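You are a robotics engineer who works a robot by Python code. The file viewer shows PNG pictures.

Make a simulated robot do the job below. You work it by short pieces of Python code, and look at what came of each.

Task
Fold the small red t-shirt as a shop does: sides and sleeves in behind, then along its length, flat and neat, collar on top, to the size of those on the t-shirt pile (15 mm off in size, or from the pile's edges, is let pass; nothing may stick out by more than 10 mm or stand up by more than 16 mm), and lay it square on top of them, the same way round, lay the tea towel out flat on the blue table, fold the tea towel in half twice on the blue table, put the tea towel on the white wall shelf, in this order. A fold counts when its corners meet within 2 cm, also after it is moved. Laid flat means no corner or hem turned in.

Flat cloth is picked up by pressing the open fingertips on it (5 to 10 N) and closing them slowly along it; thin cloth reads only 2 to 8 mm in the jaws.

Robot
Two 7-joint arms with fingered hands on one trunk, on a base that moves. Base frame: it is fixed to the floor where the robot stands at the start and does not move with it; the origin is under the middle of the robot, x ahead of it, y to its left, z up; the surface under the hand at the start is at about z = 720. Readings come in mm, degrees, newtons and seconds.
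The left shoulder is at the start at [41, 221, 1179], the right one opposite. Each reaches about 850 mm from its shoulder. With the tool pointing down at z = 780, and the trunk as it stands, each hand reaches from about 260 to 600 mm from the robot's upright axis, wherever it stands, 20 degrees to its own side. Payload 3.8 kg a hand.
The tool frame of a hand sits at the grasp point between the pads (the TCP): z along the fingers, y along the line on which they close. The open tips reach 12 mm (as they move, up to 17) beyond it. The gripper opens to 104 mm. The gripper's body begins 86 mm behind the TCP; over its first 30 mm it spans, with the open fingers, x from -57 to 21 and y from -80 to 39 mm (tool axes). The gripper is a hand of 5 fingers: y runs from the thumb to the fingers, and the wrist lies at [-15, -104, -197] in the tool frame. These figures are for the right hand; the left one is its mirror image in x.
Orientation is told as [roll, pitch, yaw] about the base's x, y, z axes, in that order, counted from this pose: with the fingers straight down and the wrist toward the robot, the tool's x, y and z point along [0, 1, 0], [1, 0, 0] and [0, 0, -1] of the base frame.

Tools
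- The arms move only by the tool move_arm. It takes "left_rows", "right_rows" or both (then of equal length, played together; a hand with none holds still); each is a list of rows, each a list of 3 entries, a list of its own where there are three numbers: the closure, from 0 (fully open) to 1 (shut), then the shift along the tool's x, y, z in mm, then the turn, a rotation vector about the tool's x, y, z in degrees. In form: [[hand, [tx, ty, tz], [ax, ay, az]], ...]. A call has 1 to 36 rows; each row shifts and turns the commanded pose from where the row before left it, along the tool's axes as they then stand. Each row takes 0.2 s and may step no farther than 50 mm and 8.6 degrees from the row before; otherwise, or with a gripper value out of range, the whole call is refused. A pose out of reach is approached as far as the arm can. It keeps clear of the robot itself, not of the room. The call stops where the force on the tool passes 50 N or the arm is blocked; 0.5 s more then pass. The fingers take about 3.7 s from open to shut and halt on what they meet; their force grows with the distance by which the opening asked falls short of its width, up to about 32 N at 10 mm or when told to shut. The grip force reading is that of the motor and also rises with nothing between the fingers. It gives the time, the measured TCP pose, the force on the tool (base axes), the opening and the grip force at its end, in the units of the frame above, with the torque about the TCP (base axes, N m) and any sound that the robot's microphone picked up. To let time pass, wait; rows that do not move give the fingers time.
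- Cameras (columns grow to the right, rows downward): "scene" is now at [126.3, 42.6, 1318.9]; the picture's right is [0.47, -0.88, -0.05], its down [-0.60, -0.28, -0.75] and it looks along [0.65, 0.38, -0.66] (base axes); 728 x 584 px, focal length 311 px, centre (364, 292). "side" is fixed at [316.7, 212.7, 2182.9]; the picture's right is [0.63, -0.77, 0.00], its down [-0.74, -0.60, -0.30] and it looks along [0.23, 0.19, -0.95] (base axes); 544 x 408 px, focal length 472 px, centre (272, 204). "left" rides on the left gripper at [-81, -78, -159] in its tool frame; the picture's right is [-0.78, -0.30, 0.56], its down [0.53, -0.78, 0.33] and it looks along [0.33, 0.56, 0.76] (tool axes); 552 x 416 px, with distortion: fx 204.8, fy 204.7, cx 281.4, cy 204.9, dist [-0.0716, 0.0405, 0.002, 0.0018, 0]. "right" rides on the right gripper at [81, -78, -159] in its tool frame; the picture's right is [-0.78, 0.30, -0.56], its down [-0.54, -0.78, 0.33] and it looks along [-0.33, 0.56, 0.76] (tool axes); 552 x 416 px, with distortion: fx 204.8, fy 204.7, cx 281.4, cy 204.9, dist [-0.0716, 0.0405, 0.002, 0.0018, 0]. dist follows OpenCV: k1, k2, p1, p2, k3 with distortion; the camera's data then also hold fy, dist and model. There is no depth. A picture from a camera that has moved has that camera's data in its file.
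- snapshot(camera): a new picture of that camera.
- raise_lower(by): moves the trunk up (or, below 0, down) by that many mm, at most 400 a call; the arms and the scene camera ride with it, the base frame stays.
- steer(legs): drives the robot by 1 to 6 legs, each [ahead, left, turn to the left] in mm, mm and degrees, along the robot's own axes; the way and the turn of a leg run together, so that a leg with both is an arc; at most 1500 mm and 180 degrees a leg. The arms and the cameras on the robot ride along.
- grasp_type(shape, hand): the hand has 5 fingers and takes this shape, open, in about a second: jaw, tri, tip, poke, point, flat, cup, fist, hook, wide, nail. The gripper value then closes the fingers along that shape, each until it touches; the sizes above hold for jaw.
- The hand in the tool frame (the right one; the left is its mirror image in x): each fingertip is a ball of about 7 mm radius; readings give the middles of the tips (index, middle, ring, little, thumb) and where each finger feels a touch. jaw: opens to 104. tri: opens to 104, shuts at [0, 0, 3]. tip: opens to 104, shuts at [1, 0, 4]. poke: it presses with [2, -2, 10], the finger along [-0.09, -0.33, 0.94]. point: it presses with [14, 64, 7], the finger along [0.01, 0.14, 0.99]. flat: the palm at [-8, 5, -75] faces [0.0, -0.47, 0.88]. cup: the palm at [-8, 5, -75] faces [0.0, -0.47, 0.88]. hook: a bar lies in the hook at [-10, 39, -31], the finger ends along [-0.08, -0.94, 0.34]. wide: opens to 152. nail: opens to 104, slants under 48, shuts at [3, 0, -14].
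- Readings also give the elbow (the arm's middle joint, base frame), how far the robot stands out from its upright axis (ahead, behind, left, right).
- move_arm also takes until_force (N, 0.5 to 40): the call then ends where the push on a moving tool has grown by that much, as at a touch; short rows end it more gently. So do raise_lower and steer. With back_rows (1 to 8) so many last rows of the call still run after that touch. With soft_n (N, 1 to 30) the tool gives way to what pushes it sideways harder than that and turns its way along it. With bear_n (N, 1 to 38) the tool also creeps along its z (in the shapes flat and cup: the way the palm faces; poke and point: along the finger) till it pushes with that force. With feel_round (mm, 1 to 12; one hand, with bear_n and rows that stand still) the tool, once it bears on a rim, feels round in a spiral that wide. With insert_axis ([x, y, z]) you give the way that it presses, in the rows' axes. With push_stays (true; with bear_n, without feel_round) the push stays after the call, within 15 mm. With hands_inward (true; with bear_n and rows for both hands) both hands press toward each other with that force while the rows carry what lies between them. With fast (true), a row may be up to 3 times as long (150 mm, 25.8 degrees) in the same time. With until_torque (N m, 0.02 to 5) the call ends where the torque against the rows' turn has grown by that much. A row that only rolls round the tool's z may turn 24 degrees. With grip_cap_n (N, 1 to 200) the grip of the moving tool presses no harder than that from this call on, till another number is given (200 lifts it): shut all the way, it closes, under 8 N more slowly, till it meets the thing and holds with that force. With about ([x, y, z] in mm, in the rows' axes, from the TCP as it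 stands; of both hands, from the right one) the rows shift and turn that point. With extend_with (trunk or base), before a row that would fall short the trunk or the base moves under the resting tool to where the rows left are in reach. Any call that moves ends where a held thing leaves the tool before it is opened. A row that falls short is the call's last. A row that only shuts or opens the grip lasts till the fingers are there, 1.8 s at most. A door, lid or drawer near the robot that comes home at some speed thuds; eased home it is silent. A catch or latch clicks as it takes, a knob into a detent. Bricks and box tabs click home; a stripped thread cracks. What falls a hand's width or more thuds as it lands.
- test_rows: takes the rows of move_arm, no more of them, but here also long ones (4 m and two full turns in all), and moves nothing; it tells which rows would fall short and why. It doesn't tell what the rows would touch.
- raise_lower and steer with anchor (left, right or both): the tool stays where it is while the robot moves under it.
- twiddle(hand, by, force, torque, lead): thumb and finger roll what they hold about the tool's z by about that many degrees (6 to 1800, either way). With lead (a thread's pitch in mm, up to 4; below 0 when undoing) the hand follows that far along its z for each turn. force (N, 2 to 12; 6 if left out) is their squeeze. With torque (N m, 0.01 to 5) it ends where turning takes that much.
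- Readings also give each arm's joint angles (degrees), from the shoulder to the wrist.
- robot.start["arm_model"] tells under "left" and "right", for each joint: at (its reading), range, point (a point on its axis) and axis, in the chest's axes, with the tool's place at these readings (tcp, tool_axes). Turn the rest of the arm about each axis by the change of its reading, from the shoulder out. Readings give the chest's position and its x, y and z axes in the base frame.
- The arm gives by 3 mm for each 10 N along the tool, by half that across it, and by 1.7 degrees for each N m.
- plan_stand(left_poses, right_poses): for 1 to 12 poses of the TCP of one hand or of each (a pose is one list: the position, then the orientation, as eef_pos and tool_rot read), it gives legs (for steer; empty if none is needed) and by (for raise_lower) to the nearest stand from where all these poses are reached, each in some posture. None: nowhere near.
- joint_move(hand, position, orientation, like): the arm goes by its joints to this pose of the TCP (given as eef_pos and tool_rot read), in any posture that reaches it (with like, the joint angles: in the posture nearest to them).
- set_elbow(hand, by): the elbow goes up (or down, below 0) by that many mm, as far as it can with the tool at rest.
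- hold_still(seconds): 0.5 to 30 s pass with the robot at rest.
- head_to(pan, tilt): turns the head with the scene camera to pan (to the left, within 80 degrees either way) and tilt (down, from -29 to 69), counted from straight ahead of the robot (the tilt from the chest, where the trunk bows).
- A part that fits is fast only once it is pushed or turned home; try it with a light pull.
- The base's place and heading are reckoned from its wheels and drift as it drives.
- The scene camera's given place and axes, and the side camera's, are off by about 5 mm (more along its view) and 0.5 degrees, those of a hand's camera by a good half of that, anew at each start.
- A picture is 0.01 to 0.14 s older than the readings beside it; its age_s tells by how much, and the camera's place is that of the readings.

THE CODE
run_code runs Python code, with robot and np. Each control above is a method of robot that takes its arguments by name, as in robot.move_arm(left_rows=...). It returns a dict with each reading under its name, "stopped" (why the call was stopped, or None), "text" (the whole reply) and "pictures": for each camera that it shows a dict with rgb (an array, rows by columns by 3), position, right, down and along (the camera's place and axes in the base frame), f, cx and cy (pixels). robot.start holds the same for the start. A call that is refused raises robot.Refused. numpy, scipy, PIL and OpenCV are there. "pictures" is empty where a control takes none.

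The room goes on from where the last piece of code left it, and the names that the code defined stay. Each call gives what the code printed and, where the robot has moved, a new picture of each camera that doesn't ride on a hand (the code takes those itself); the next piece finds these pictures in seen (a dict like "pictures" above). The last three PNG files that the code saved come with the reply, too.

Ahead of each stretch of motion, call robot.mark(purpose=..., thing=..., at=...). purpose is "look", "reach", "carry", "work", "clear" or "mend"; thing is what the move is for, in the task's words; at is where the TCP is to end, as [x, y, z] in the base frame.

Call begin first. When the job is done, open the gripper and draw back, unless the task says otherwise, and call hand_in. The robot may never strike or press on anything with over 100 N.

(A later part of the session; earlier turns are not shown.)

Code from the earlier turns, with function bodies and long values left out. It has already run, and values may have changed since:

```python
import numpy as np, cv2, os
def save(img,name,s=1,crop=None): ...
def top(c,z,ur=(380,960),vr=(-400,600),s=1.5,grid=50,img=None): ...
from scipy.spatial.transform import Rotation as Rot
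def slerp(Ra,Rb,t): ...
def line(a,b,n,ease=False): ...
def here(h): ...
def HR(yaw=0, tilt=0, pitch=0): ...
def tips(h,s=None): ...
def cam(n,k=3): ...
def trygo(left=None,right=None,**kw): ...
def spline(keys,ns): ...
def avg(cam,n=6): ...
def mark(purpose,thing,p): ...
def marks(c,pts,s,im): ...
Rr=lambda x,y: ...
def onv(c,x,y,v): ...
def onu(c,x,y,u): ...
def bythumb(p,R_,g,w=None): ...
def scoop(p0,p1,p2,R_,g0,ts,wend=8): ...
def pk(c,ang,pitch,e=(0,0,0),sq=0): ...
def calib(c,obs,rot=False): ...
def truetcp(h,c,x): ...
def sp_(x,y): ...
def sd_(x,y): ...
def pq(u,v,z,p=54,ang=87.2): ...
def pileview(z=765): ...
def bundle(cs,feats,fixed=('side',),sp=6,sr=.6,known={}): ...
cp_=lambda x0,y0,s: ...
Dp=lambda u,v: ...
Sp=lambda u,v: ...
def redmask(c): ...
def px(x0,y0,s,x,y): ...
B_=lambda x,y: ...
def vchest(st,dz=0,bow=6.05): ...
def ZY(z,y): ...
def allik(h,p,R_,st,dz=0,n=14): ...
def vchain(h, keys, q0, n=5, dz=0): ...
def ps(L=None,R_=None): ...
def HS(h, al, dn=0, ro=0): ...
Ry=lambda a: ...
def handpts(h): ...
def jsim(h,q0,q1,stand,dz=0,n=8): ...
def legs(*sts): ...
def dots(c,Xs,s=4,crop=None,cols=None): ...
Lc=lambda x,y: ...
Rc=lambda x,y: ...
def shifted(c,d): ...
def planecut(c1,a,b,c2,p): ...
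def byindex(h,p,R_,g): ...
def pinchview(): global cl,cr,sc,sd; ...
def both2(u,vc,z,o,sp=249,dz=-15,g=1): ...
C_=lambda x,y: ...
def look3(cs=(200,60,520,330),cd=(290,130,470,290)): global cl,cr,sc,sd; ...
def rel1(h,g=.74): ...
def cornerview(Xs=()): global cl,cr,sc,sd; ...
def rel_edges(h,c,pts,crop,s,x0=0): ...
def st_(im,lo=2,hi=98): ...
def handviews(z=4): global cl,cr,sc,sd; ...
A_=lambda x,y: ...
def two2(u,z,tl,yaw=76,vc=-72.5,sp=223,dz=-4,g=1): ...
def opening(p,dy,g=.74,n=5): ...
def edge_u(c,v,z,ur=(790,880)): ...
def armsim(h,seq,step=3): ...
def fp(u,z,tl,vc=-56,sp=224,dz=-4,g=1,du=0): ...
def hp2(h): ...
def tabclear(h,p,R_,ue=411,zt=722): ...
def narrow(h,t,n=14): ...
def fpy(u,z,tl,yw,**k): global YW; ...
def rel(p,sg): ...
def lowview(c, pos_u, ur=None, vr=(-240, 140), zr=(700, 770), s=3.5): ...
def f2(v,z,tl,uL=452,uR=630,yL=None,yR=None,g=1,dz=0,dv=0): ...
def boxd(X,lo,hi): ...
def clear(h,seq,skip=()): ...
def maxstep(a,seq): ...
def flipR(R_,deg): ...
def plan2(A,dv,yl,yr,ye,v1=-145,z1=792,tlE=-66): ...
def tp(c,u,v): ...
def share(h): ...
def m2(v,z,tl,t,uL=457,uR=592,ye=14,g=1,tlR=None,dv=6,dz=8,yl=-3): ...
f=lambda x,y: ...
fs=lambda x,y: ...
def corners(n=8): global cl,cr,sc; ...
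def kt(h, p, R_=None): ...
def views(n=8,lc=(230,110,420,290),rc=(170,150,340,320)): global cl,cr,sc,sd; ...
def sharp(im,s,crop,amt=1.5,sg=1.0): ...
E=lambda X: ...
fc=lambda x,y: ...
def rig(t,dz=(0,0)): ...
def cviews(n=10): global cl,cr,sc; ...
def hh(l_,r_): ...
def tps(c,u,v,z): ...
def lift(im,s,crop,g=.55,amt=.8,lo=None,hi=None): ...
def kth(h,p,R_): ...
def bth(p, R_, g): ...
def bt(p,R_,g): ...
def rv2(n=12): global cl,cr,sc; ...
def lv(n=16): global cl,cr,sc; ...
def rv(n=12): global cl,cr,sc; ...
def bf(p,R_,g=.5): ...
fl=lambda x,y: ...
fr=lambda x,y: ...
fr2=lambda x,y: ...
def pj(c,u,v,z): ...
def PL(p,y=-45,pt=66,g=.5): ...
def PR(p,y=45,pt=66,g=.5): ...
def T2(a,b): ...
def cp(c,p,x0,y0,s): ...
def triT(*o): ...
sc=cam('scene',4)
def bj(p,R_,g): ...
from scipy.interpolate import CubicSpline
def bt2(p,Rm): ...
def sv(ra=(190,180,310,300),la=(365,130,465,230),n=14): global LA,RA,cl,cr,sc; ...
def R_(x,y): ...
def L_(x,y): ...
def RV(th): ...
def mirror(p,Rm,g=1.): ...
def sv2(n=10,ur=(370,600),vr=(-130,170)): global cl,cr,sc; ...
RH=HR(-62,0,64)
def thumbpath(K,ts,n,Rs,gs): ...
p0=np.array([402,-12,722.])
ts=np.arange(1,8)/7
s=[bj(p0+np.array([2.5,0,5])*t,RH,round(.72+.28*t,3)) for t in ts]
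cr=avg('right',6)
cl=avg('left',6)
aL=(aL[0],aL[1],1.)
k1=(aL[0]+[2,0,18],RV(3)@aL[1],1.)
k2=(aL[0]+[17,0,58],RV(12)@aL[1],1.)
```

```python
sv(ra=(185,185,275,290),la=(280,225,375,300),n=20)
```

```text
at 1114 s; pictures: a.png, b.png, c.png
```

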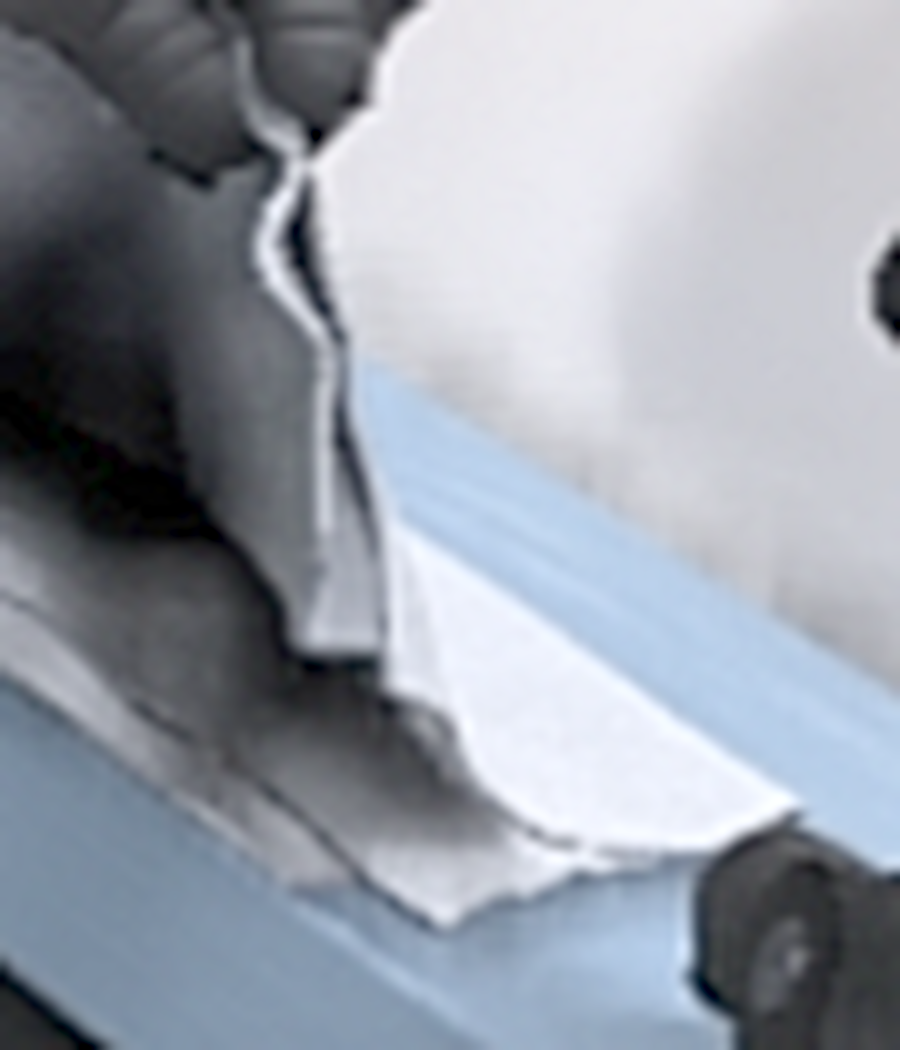

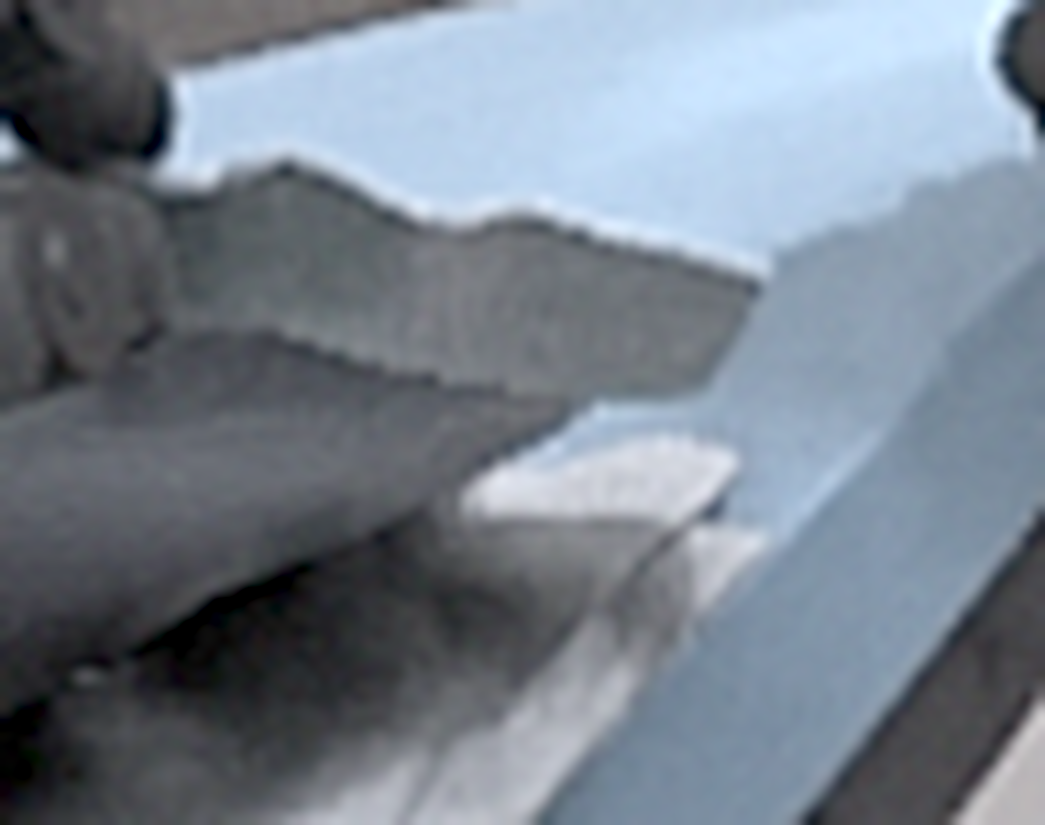

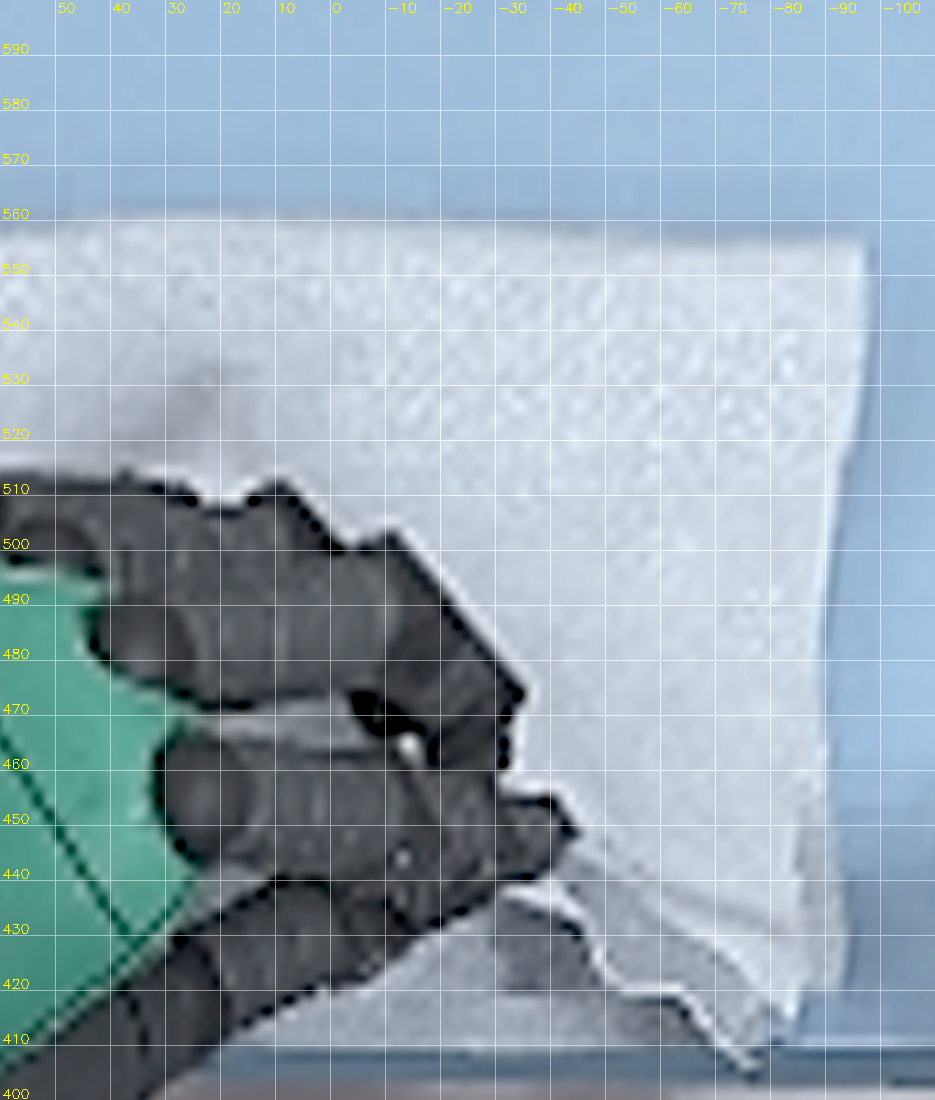

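```python
for nm,a_,b_ in (('L1',(287,888),(768,536)),('L2',(445,928),(742,460)),('L3',(305,657),(772,275)),('L4',(388,695),(700,398)),('L3 kink1',(325,350),(520,212)),('L3 kink2',(268,245),(440,228)),('Lthumb',(190,120),(100,265))):
    print(nm,triT(R_(*a_),L_(*b_)))
print('L3 via scene',triT(R_(305,657),tps(sc,404.5,-77,724)),triT(L_(772,275),tps(sc,404.5,-77,724)))
print('L4 via scene',triT(R_(388,695),tps(sc,416,-85,724)),triT(L_(700,398),tps(sc,416,-85,724)))
print('L2 via scene',triT(R_(445,928),tps(sc,420,-93,724)),triT(L_(742,460),tps(sc,420,-93,724)))
print('right thumb told',tips('right')[4].round(1),' in L',cp(cl,tips('right')[4],200,130,5),'seen 885,503')
```

```text
L1 (array([414.8, -79.3, 717.1]), [8.3, 8.3])
L2 (array([425.4, -92.9, 719.7]), [7.6, 7.6])
L3 (array([398. , -74.4, 744.4]), [10.8, 10.8])
L4 (array([414.7, -76.3, 736.9]), [5.5, 5.5])
L3 kink1 (array([406.2, -51.8, 766. ]), [6.9, 6.9])
L3 kink2 (array([404.8, -39.3, 771. ]), [5.8, 5.8])
Lthumb (array([418.2, -13.1, 779.3]), [7.8, 7.8])
L3 via scene (array([399.9, -72.9, 733.9]), [2.2, 2.2]) (array([394.4, -69. , 757.4]), [1.4, 1.4])
L4 via scene (array([410.7, -79.6, 733.7]), [3.4, 3.4]) (array([412.8, -78.9, 741.8]), [3.7, 3.7])
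L2 via scene (array([422.7, -93.6, 713.7]), [2.1, 2.1]) (array([420.8, -90.1, 729.1]), [3.0, 3.0])
right thumb told [ 382.8 -128.9  745.7]  in L (935, 529) seen 885,503
at 1114 s; pictures: none, as the robot has not moved
```

```python
aL=here('left');aL=(aL[0],aL[1],1.);aR=here('right');aR=(aR[0],aR[1],.55)
def RZt(a): return Rot.from_rotvec([0,0,np.radians(a)]).as_matrix()
RE=HR(33,0,63)@RZt(22)
kL=(aL[0]+[13,-2,19],RV(6)@aL[1],1.)
sL=line(aL,kL,6,True);
sR=thumbpath([tips('right')[4],(380,-105,738),(388,-80,734)],[0,.5,1],8,lambda t:slerp(aR[1],RE,t),([0,1],[.55,.42]))
sL+=[kL]*2
mark('reach','tea towel',sR[-1][0])
r=trygo(sL,sR)
print(tips('right').round(1))
sv(ra=(170,170,290,290),la=(270,210,370,310),n=10)
```

```text
t 1116.3 stopped None
  left T [433.6 -14.2 812. ] rpyT [-26.8 -52.4 -39.1] F [ 0.7 -1.8  0.6] w 0.0 gf 3.9 q [  7.  38. -53. 106.  -2.  18.  41.] elb [145. 429. 939.]
  right T [406.8 -84.3 766.6] rpyT [ 36.2 -56.   -8.7] F [-0.2  0.2  0.3] w 60.5 gf 0.1 q [-36.  25. -16. 104.  16.  41.  12.] elb [ -31. -291.  967.]
[[ 428.7  -80.8  798.6]
 [ 434.9  -94.5  791.5]
 [ 437.7 -111.6  788.5]
 [ 435.6 -130.6  790.4]
 [ 388.2  -80.3  733.6]]
at 1116 s; pictures: scene, side, a.png, b.png, c.png
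```

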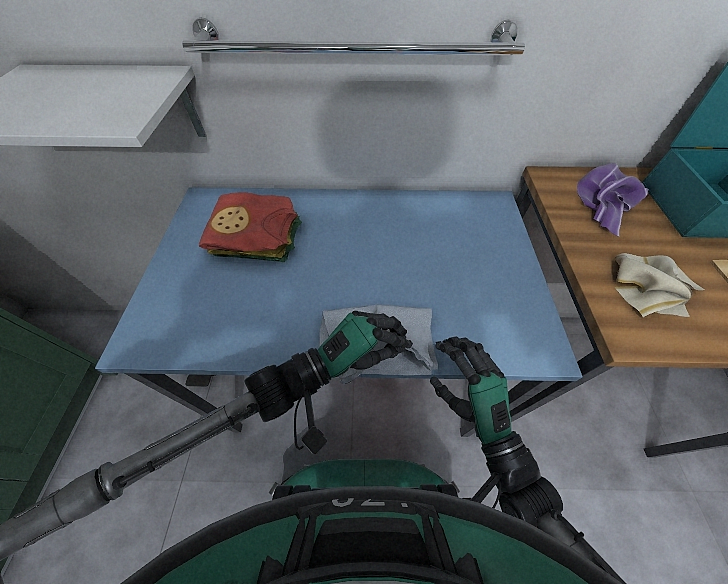

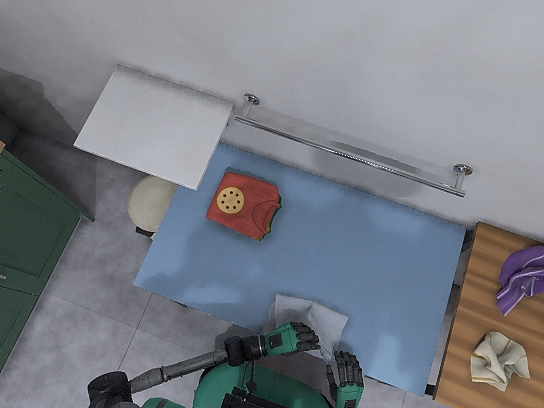

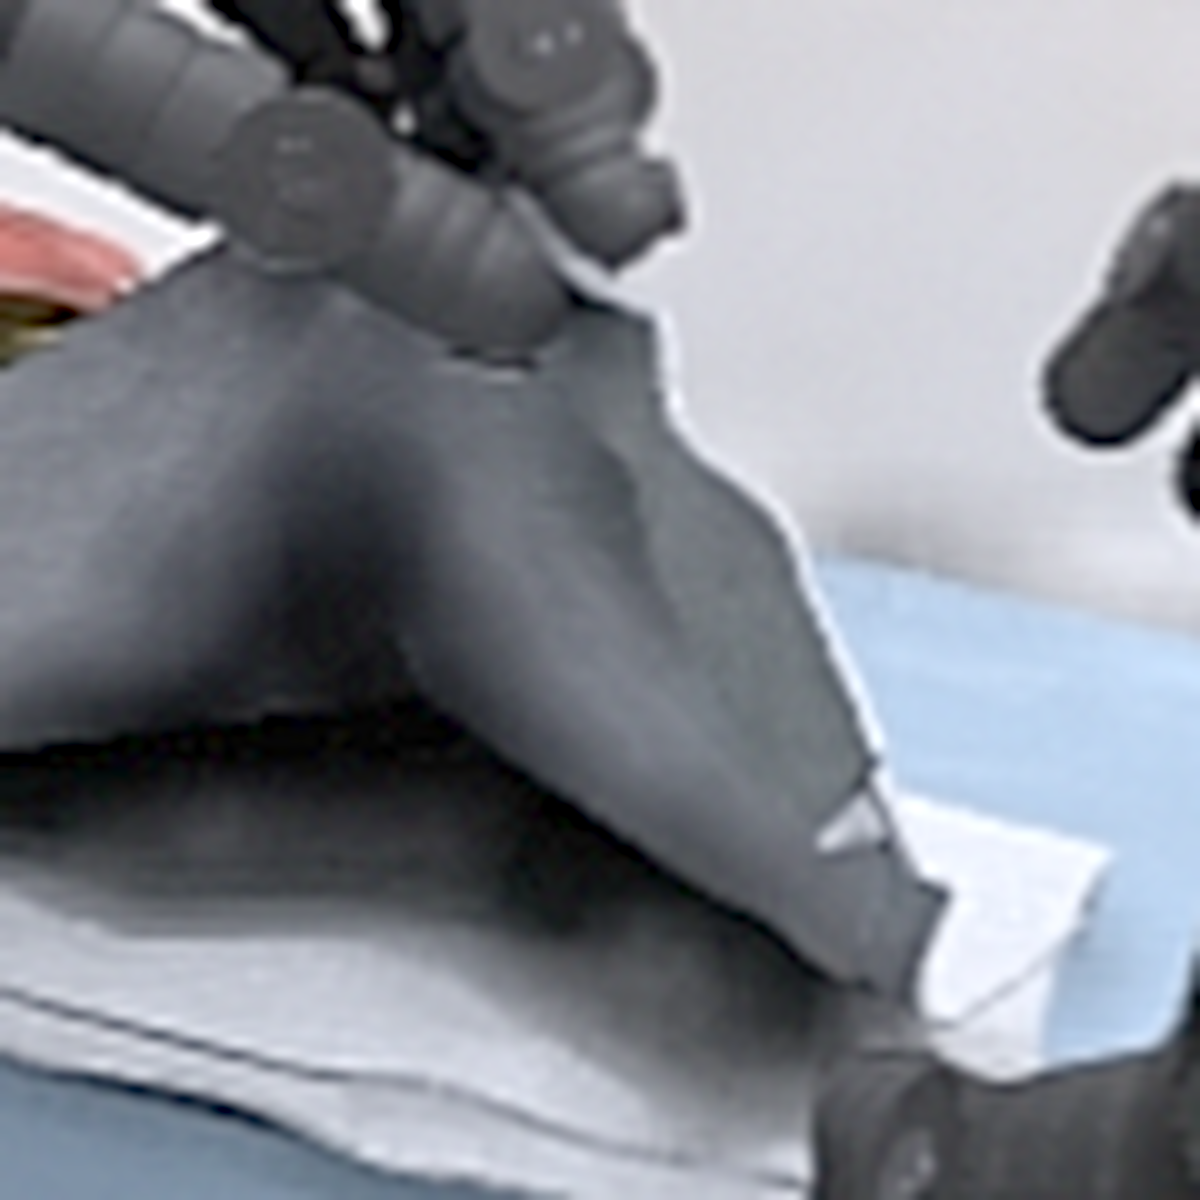

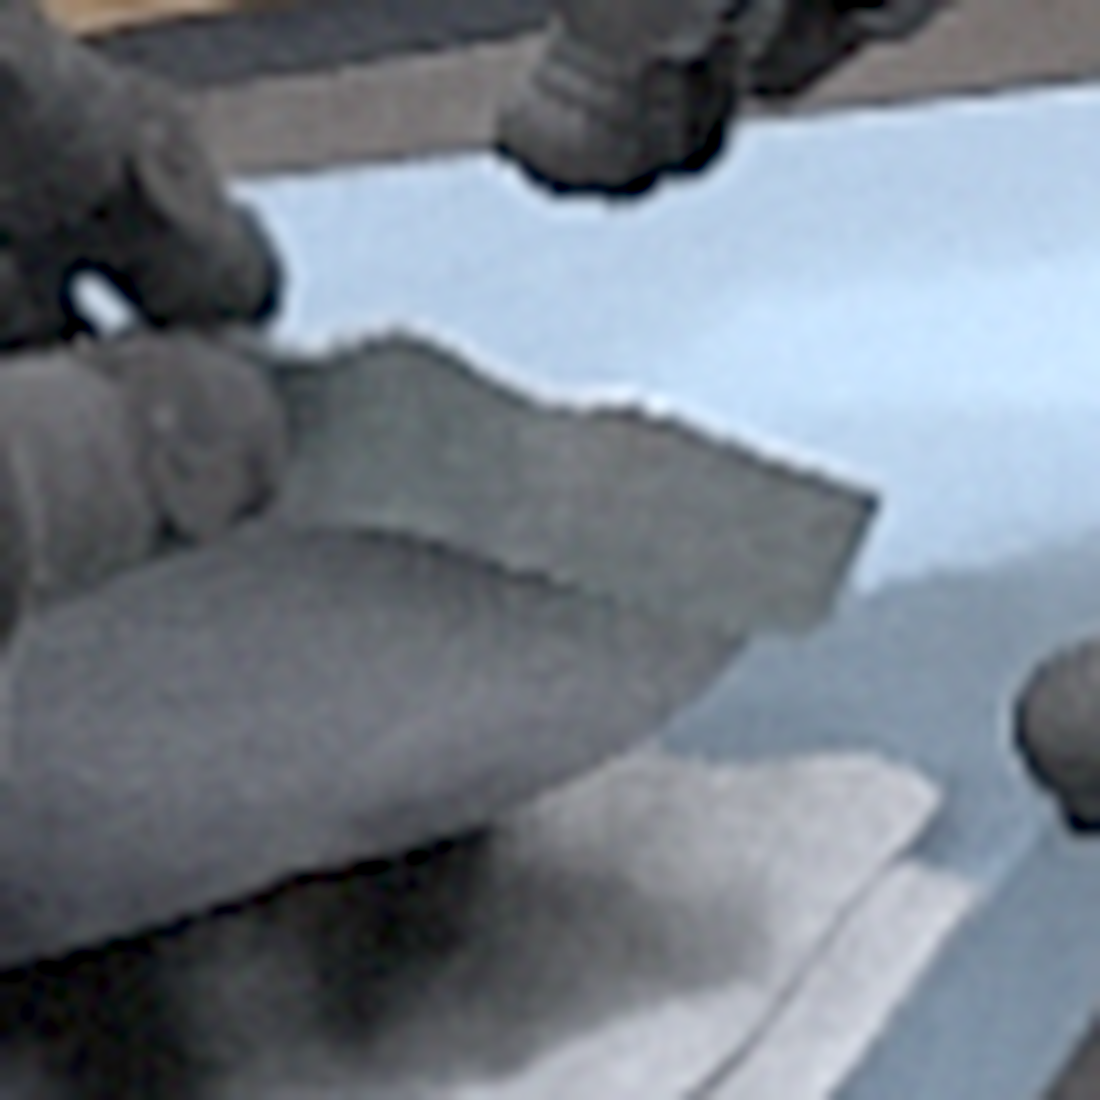

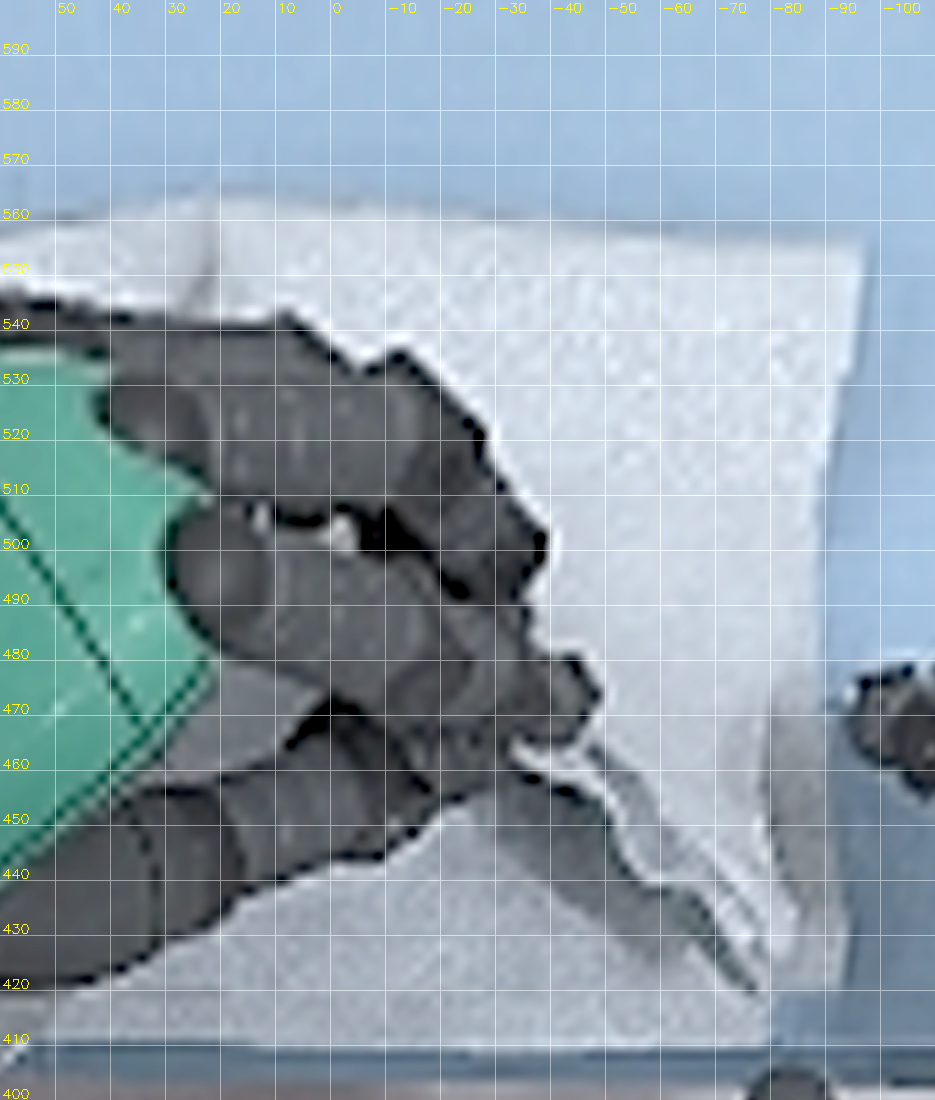

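```python
th=tips('right')[4]
oR=np.array([-33,30])/7.  # right camera: seen minus told, px
oL=np.array(px(270,210,11,1108,722))-np.array(pj(cl,*th));print('oL',oL.round(1))
def triR(a_,b_):
    a=np.array(R_(*a_)[1:])-oR;b=np.array(L_(*b_)[1:])-oL;return triT((cr,*a),(cl,*b))
for nm,a_,b_ in (('L3',(885,760),(880,497)),('L3h1',(815,850),(745,640)),('L4',(948,895),(815,632)),('kink1',(778,515),(640,405)),('kink2',(665,400),(530,402)),('Lthumb',(495,280),(200,430)),('L3 right edge low',(905,1005),(520,805))):
    print(nm,triR(a_,b_))
print('L4 via scene',triT(R_(948,895),tps(sc,427,-85,724)),'L3',triT(R_(885,760),tps(sc,419,-77.5,724)))
```

```text
oL [-11.3 -10.5]
L3 (array([398.2, -70.8, 764. ]), [2.5, 2.5])
L3h1 (array([413.6, -65.2, 751. ]), [2.3, 2.3])
L4 (array([414.2, -77.8, 747.4]), [4.8, 4.8])
kink1 (array([408.3, -54.5, 781.7]), [2.9, 2.9])
kink2 (array([408.8, -41. , 789.2]), [3.4, 3.4])
Lthumb (array([424. , -17.6, 797.1]), [2.7, 2.7])
L3 right edge low (array([457.6, -74.7, 722.9]), [4.6, 4.6])
L4 via scene (array([418.2, -77.9, 746.3]), [1.9, 1.9]) L3 (array([405.6, -68.7, 760.1]), [0.8, 0.8])
at 1116 s; pictures: none, as the robot has not moved
```

```python
sR=thumbpath([tips('right')[4],(402,-63,738),(416,-52,743),(427,-50,749),(435,-63,761),(444,-72,775)],[0,.2,.38,.52,.76,1],14,RE,([0,.5,1],[.42,.45,.72]))
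mark('reach','tea towel',sR[-1][0])
r=trygo(right=sR)
print(tips('right').round(1))
sv(ra=(180,170,300,290),la=(260,180,360,280),n=10)
```

```text
t 1119.6 stopped None
  left T [433.6 -14.2 812. ] rpyT [-26.8 -52.4 -39.1] F [ 0.8 -1.6  0.7] w 0.0 gf 4.1 q [  7.  38. -53. 106.  -2.  18.  41.] elb [145. 429. 939.]
  right T [453.9 -75.1 794.6] rpyT [ 36.8 -55.5  -8.9] F [-0.7  0.7  0.1] w 29.2 gf 0.1 q [-31.  24. -16. 108.  17.  32.  13.] elb [ -12. -287.  952.]
[[ 466.9  -69.8  812.9]
 [ 473.9  -84.7  807.5]
 [ 474.2  -99.7  800.8]
 [ 472.9 -120.6  803.6]
 [ 443.8  -70.4  777.3]]
at 1120 s; pictures: scene, side, a.png, b.png, c.png
```

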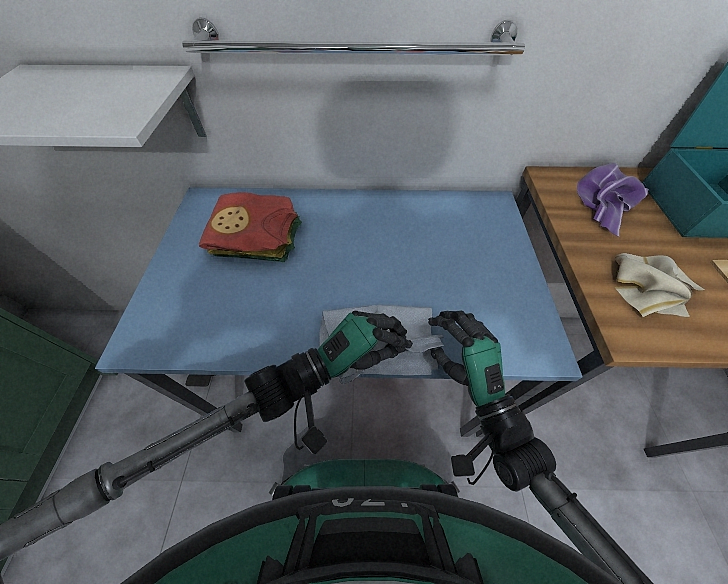

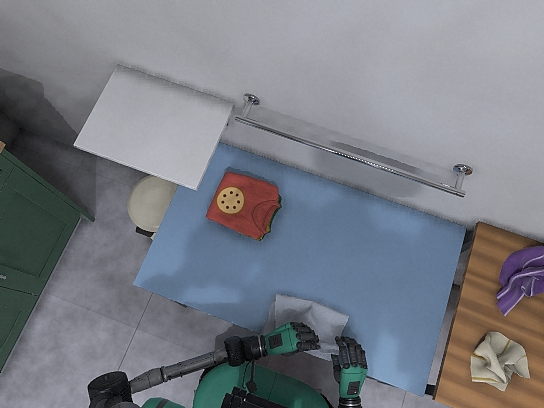

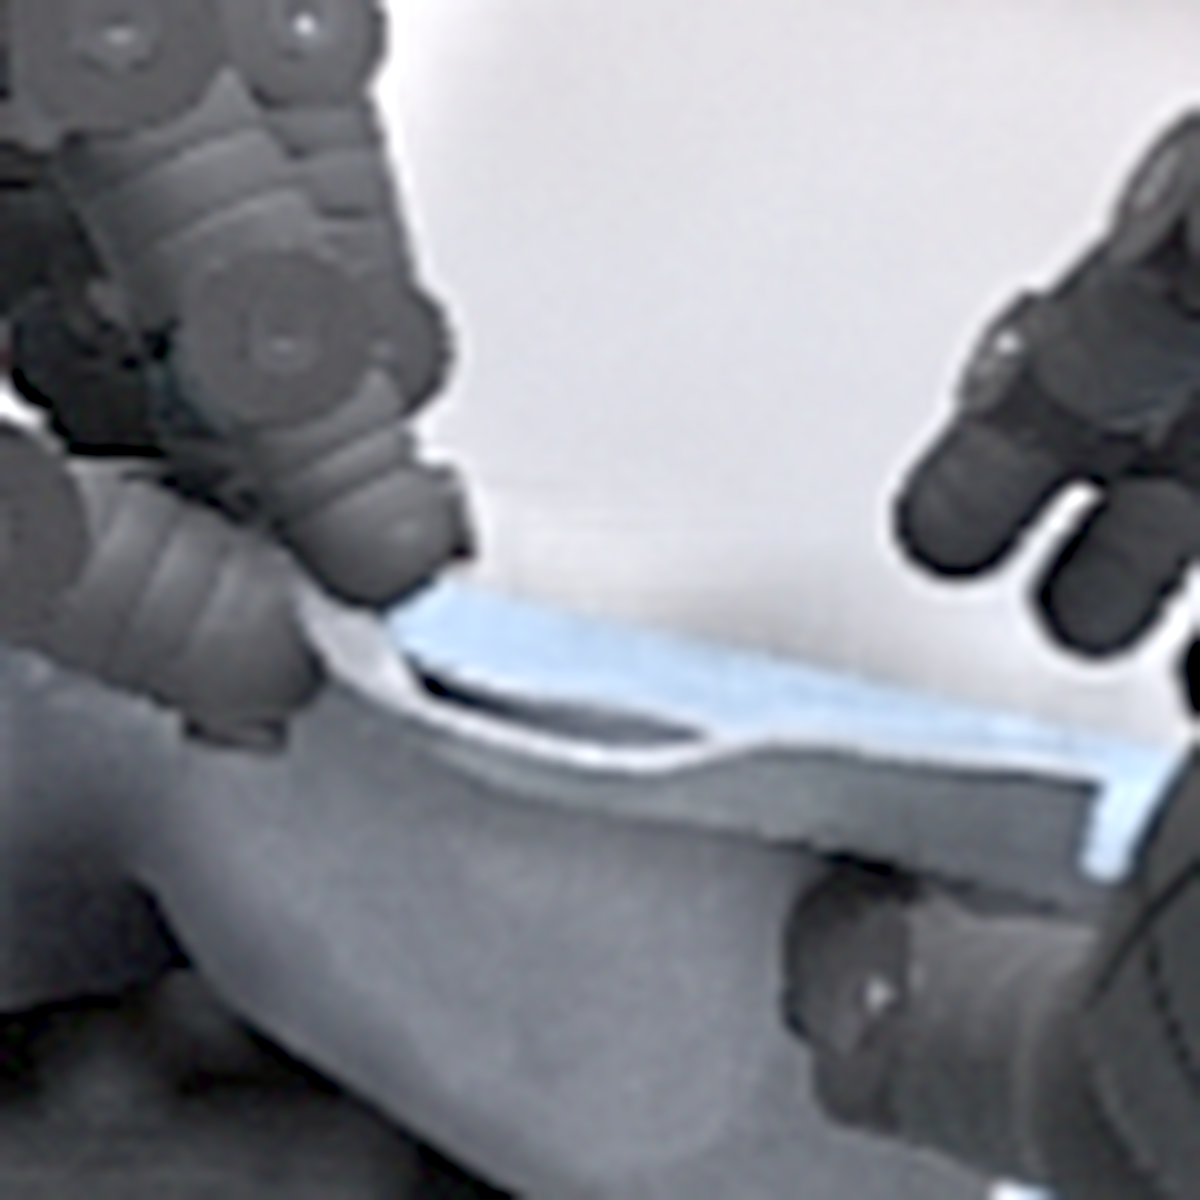

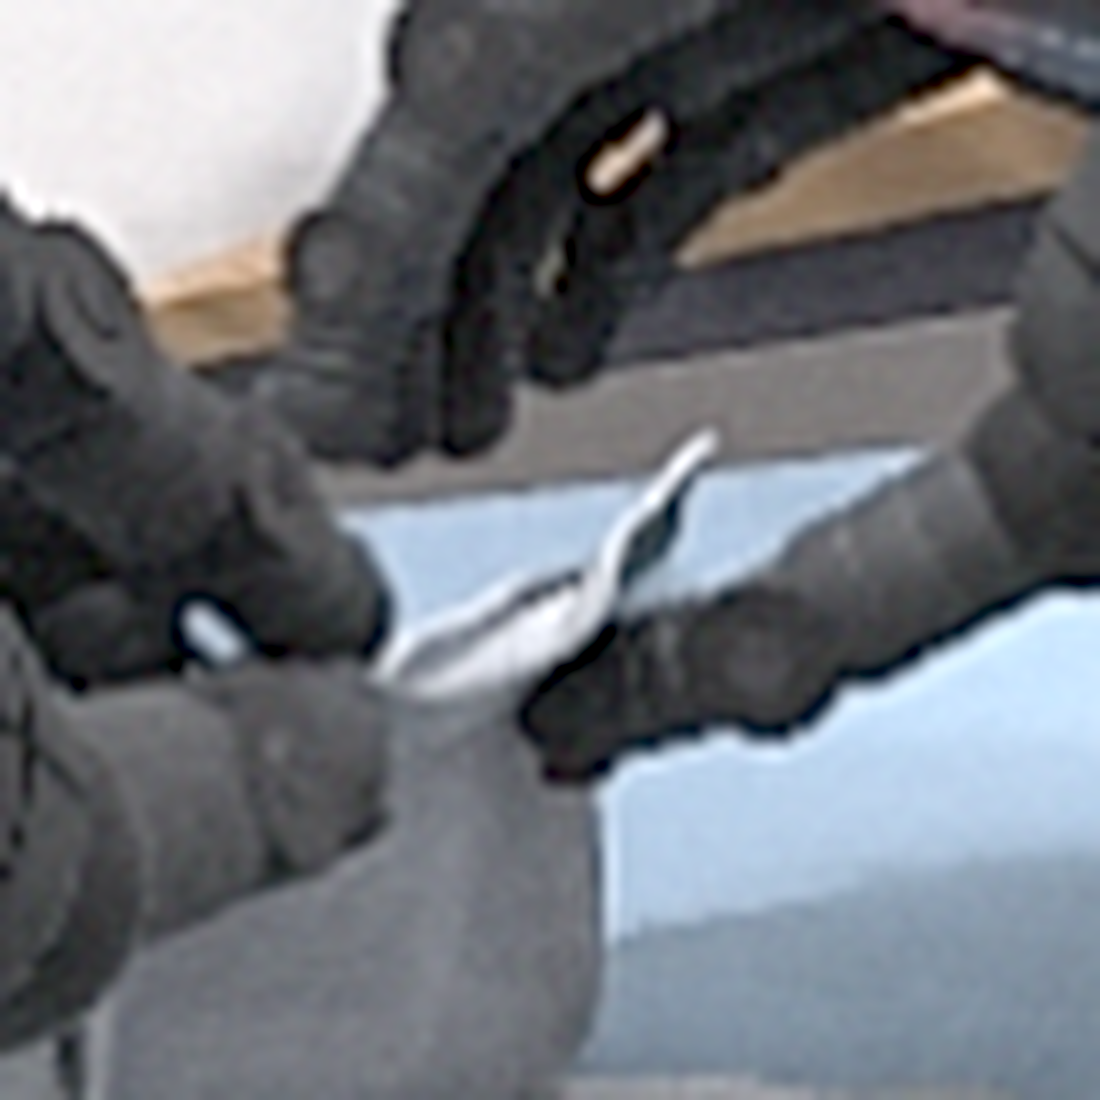

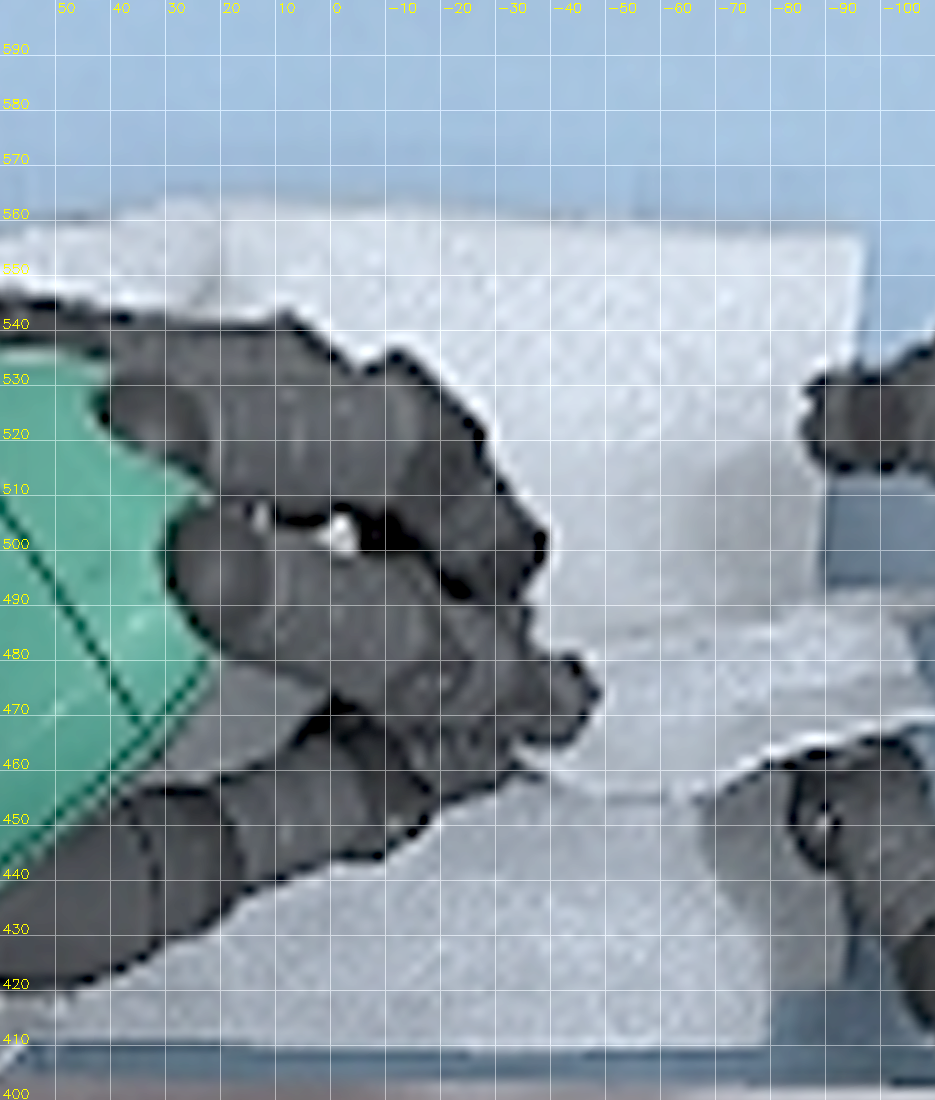

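```python
th=tips('right')[4]
oL=np.array(px(260,180,11,575,712))-np.array(pj(cl,*th));print('oL',oL.round(1))
for nm,a_,b_ in (('L3',(1100,780),(712,432)),('kink1',(770,742),(640,515)),('kink2',(640,765),(590,620))):
    print(nm,triR(a_,b_))
sc=cam('scene',12)
save(lift(sc['rgb'],18,(395,315,460,370),.7,.6),'a.png')
im=top(sc,790,(400,500),(-120,-10),10,10);save(lift(im,1,(0,0,im.shape[1],im.shape[0]),.7,0),'b.png')
print(cp(sc,th+[6,-3,5],395,315,18))
```

```text
oL [-8.9 -6.8]
L3 (array([429.4, -89. , 801.2]), [0.5, 0.5])
kink1 (array([421.1, -63. , 800.5]), [0.7, 0.7])
kink2 (array([422.8, -53.1, 795. ]), [0.2, 0.2])
(657, 488)
at 1120 s; pictures: a.png, b.png
```

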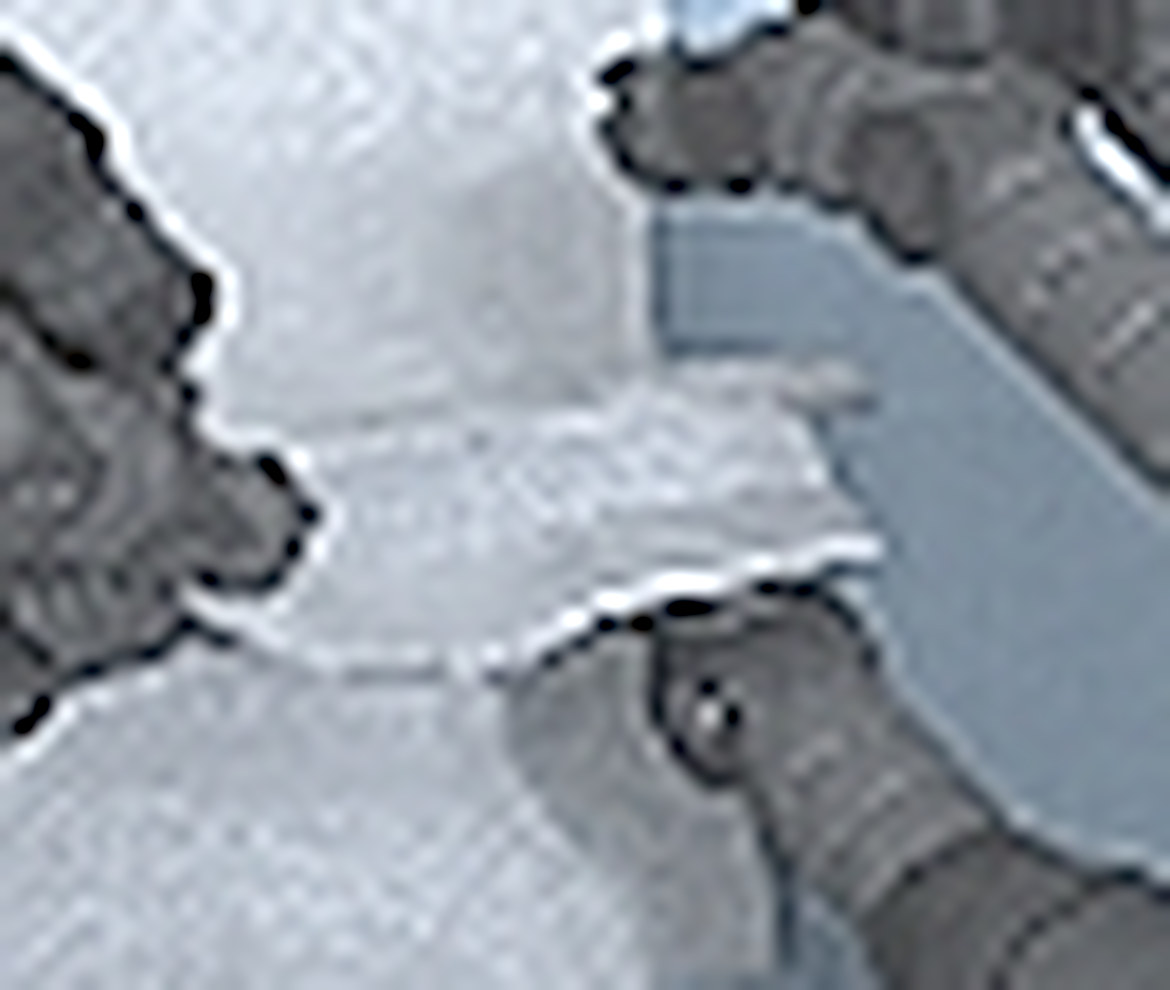

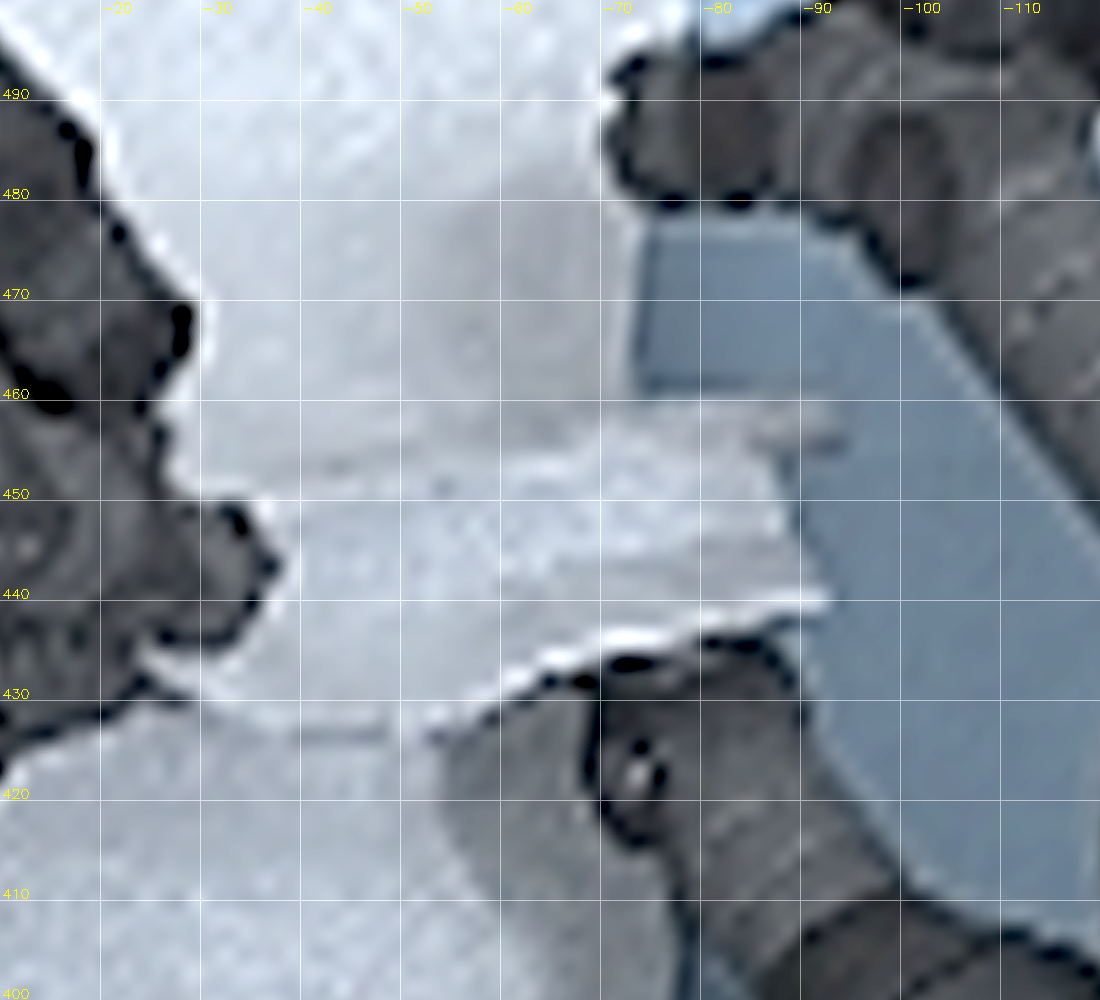

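```python
p0=np.array([444,-72,775.]);ts=np.arange(1,9)/8
RE2=RV(14)@RE
s=[bj(p0+np.array([1,0,-3])*min(1,2*t),slerp(RE,RE2,min(1,1.6*t)),round(.72+.28*t,3)) for t in ts]
r=trygo(right=s+[s[-1]]*3,grip_cap_n=4)
print(tips('right').round(1))
cr=avg('right',8);cl=avg('left',8);sc=cam('scene',10)
save(lift(cr['rgb'],10,(200,190,310,300),.65,.7),'a.png');save(lift(cl['rgb'],11,(270,190,370,290),.65,.7),'b.png');save(lift(sc['rgb'],18,(395,315,460,370),.7,.6),'c.png')
```

```text
t 1122.5 stopped None
  left T [433.6 -14.2 812. ] rpyT [-26.8 -52.4 -39.1] F [ 0.8 -2.   0.4] w 0.0 gf 4.1 q [  7.  38. -53. 106.  -2.  18.  41.] elb [145. 429. 939.]
  right T [449.6 -74.2 778.7] rpyT [ 33.4 -41.8  -6.6] F [-0.5  0.4  0.3] w 5.5 gf 4.0 q [-34.  23. -12. 116.  21.  14.  13.] elb [ -25. -284.  959.]
[[ 456.5  -67.7  785. ]
 [ 460.5  -82.5  777.6]
 [ 459.5  -97.9  770.6]
 [ 458.7 -118.6  772.3]
 [ 445.2  -71.6  772.6]]
at 1123 s; pictures: scene, side, a.png, b.png, c.png
```

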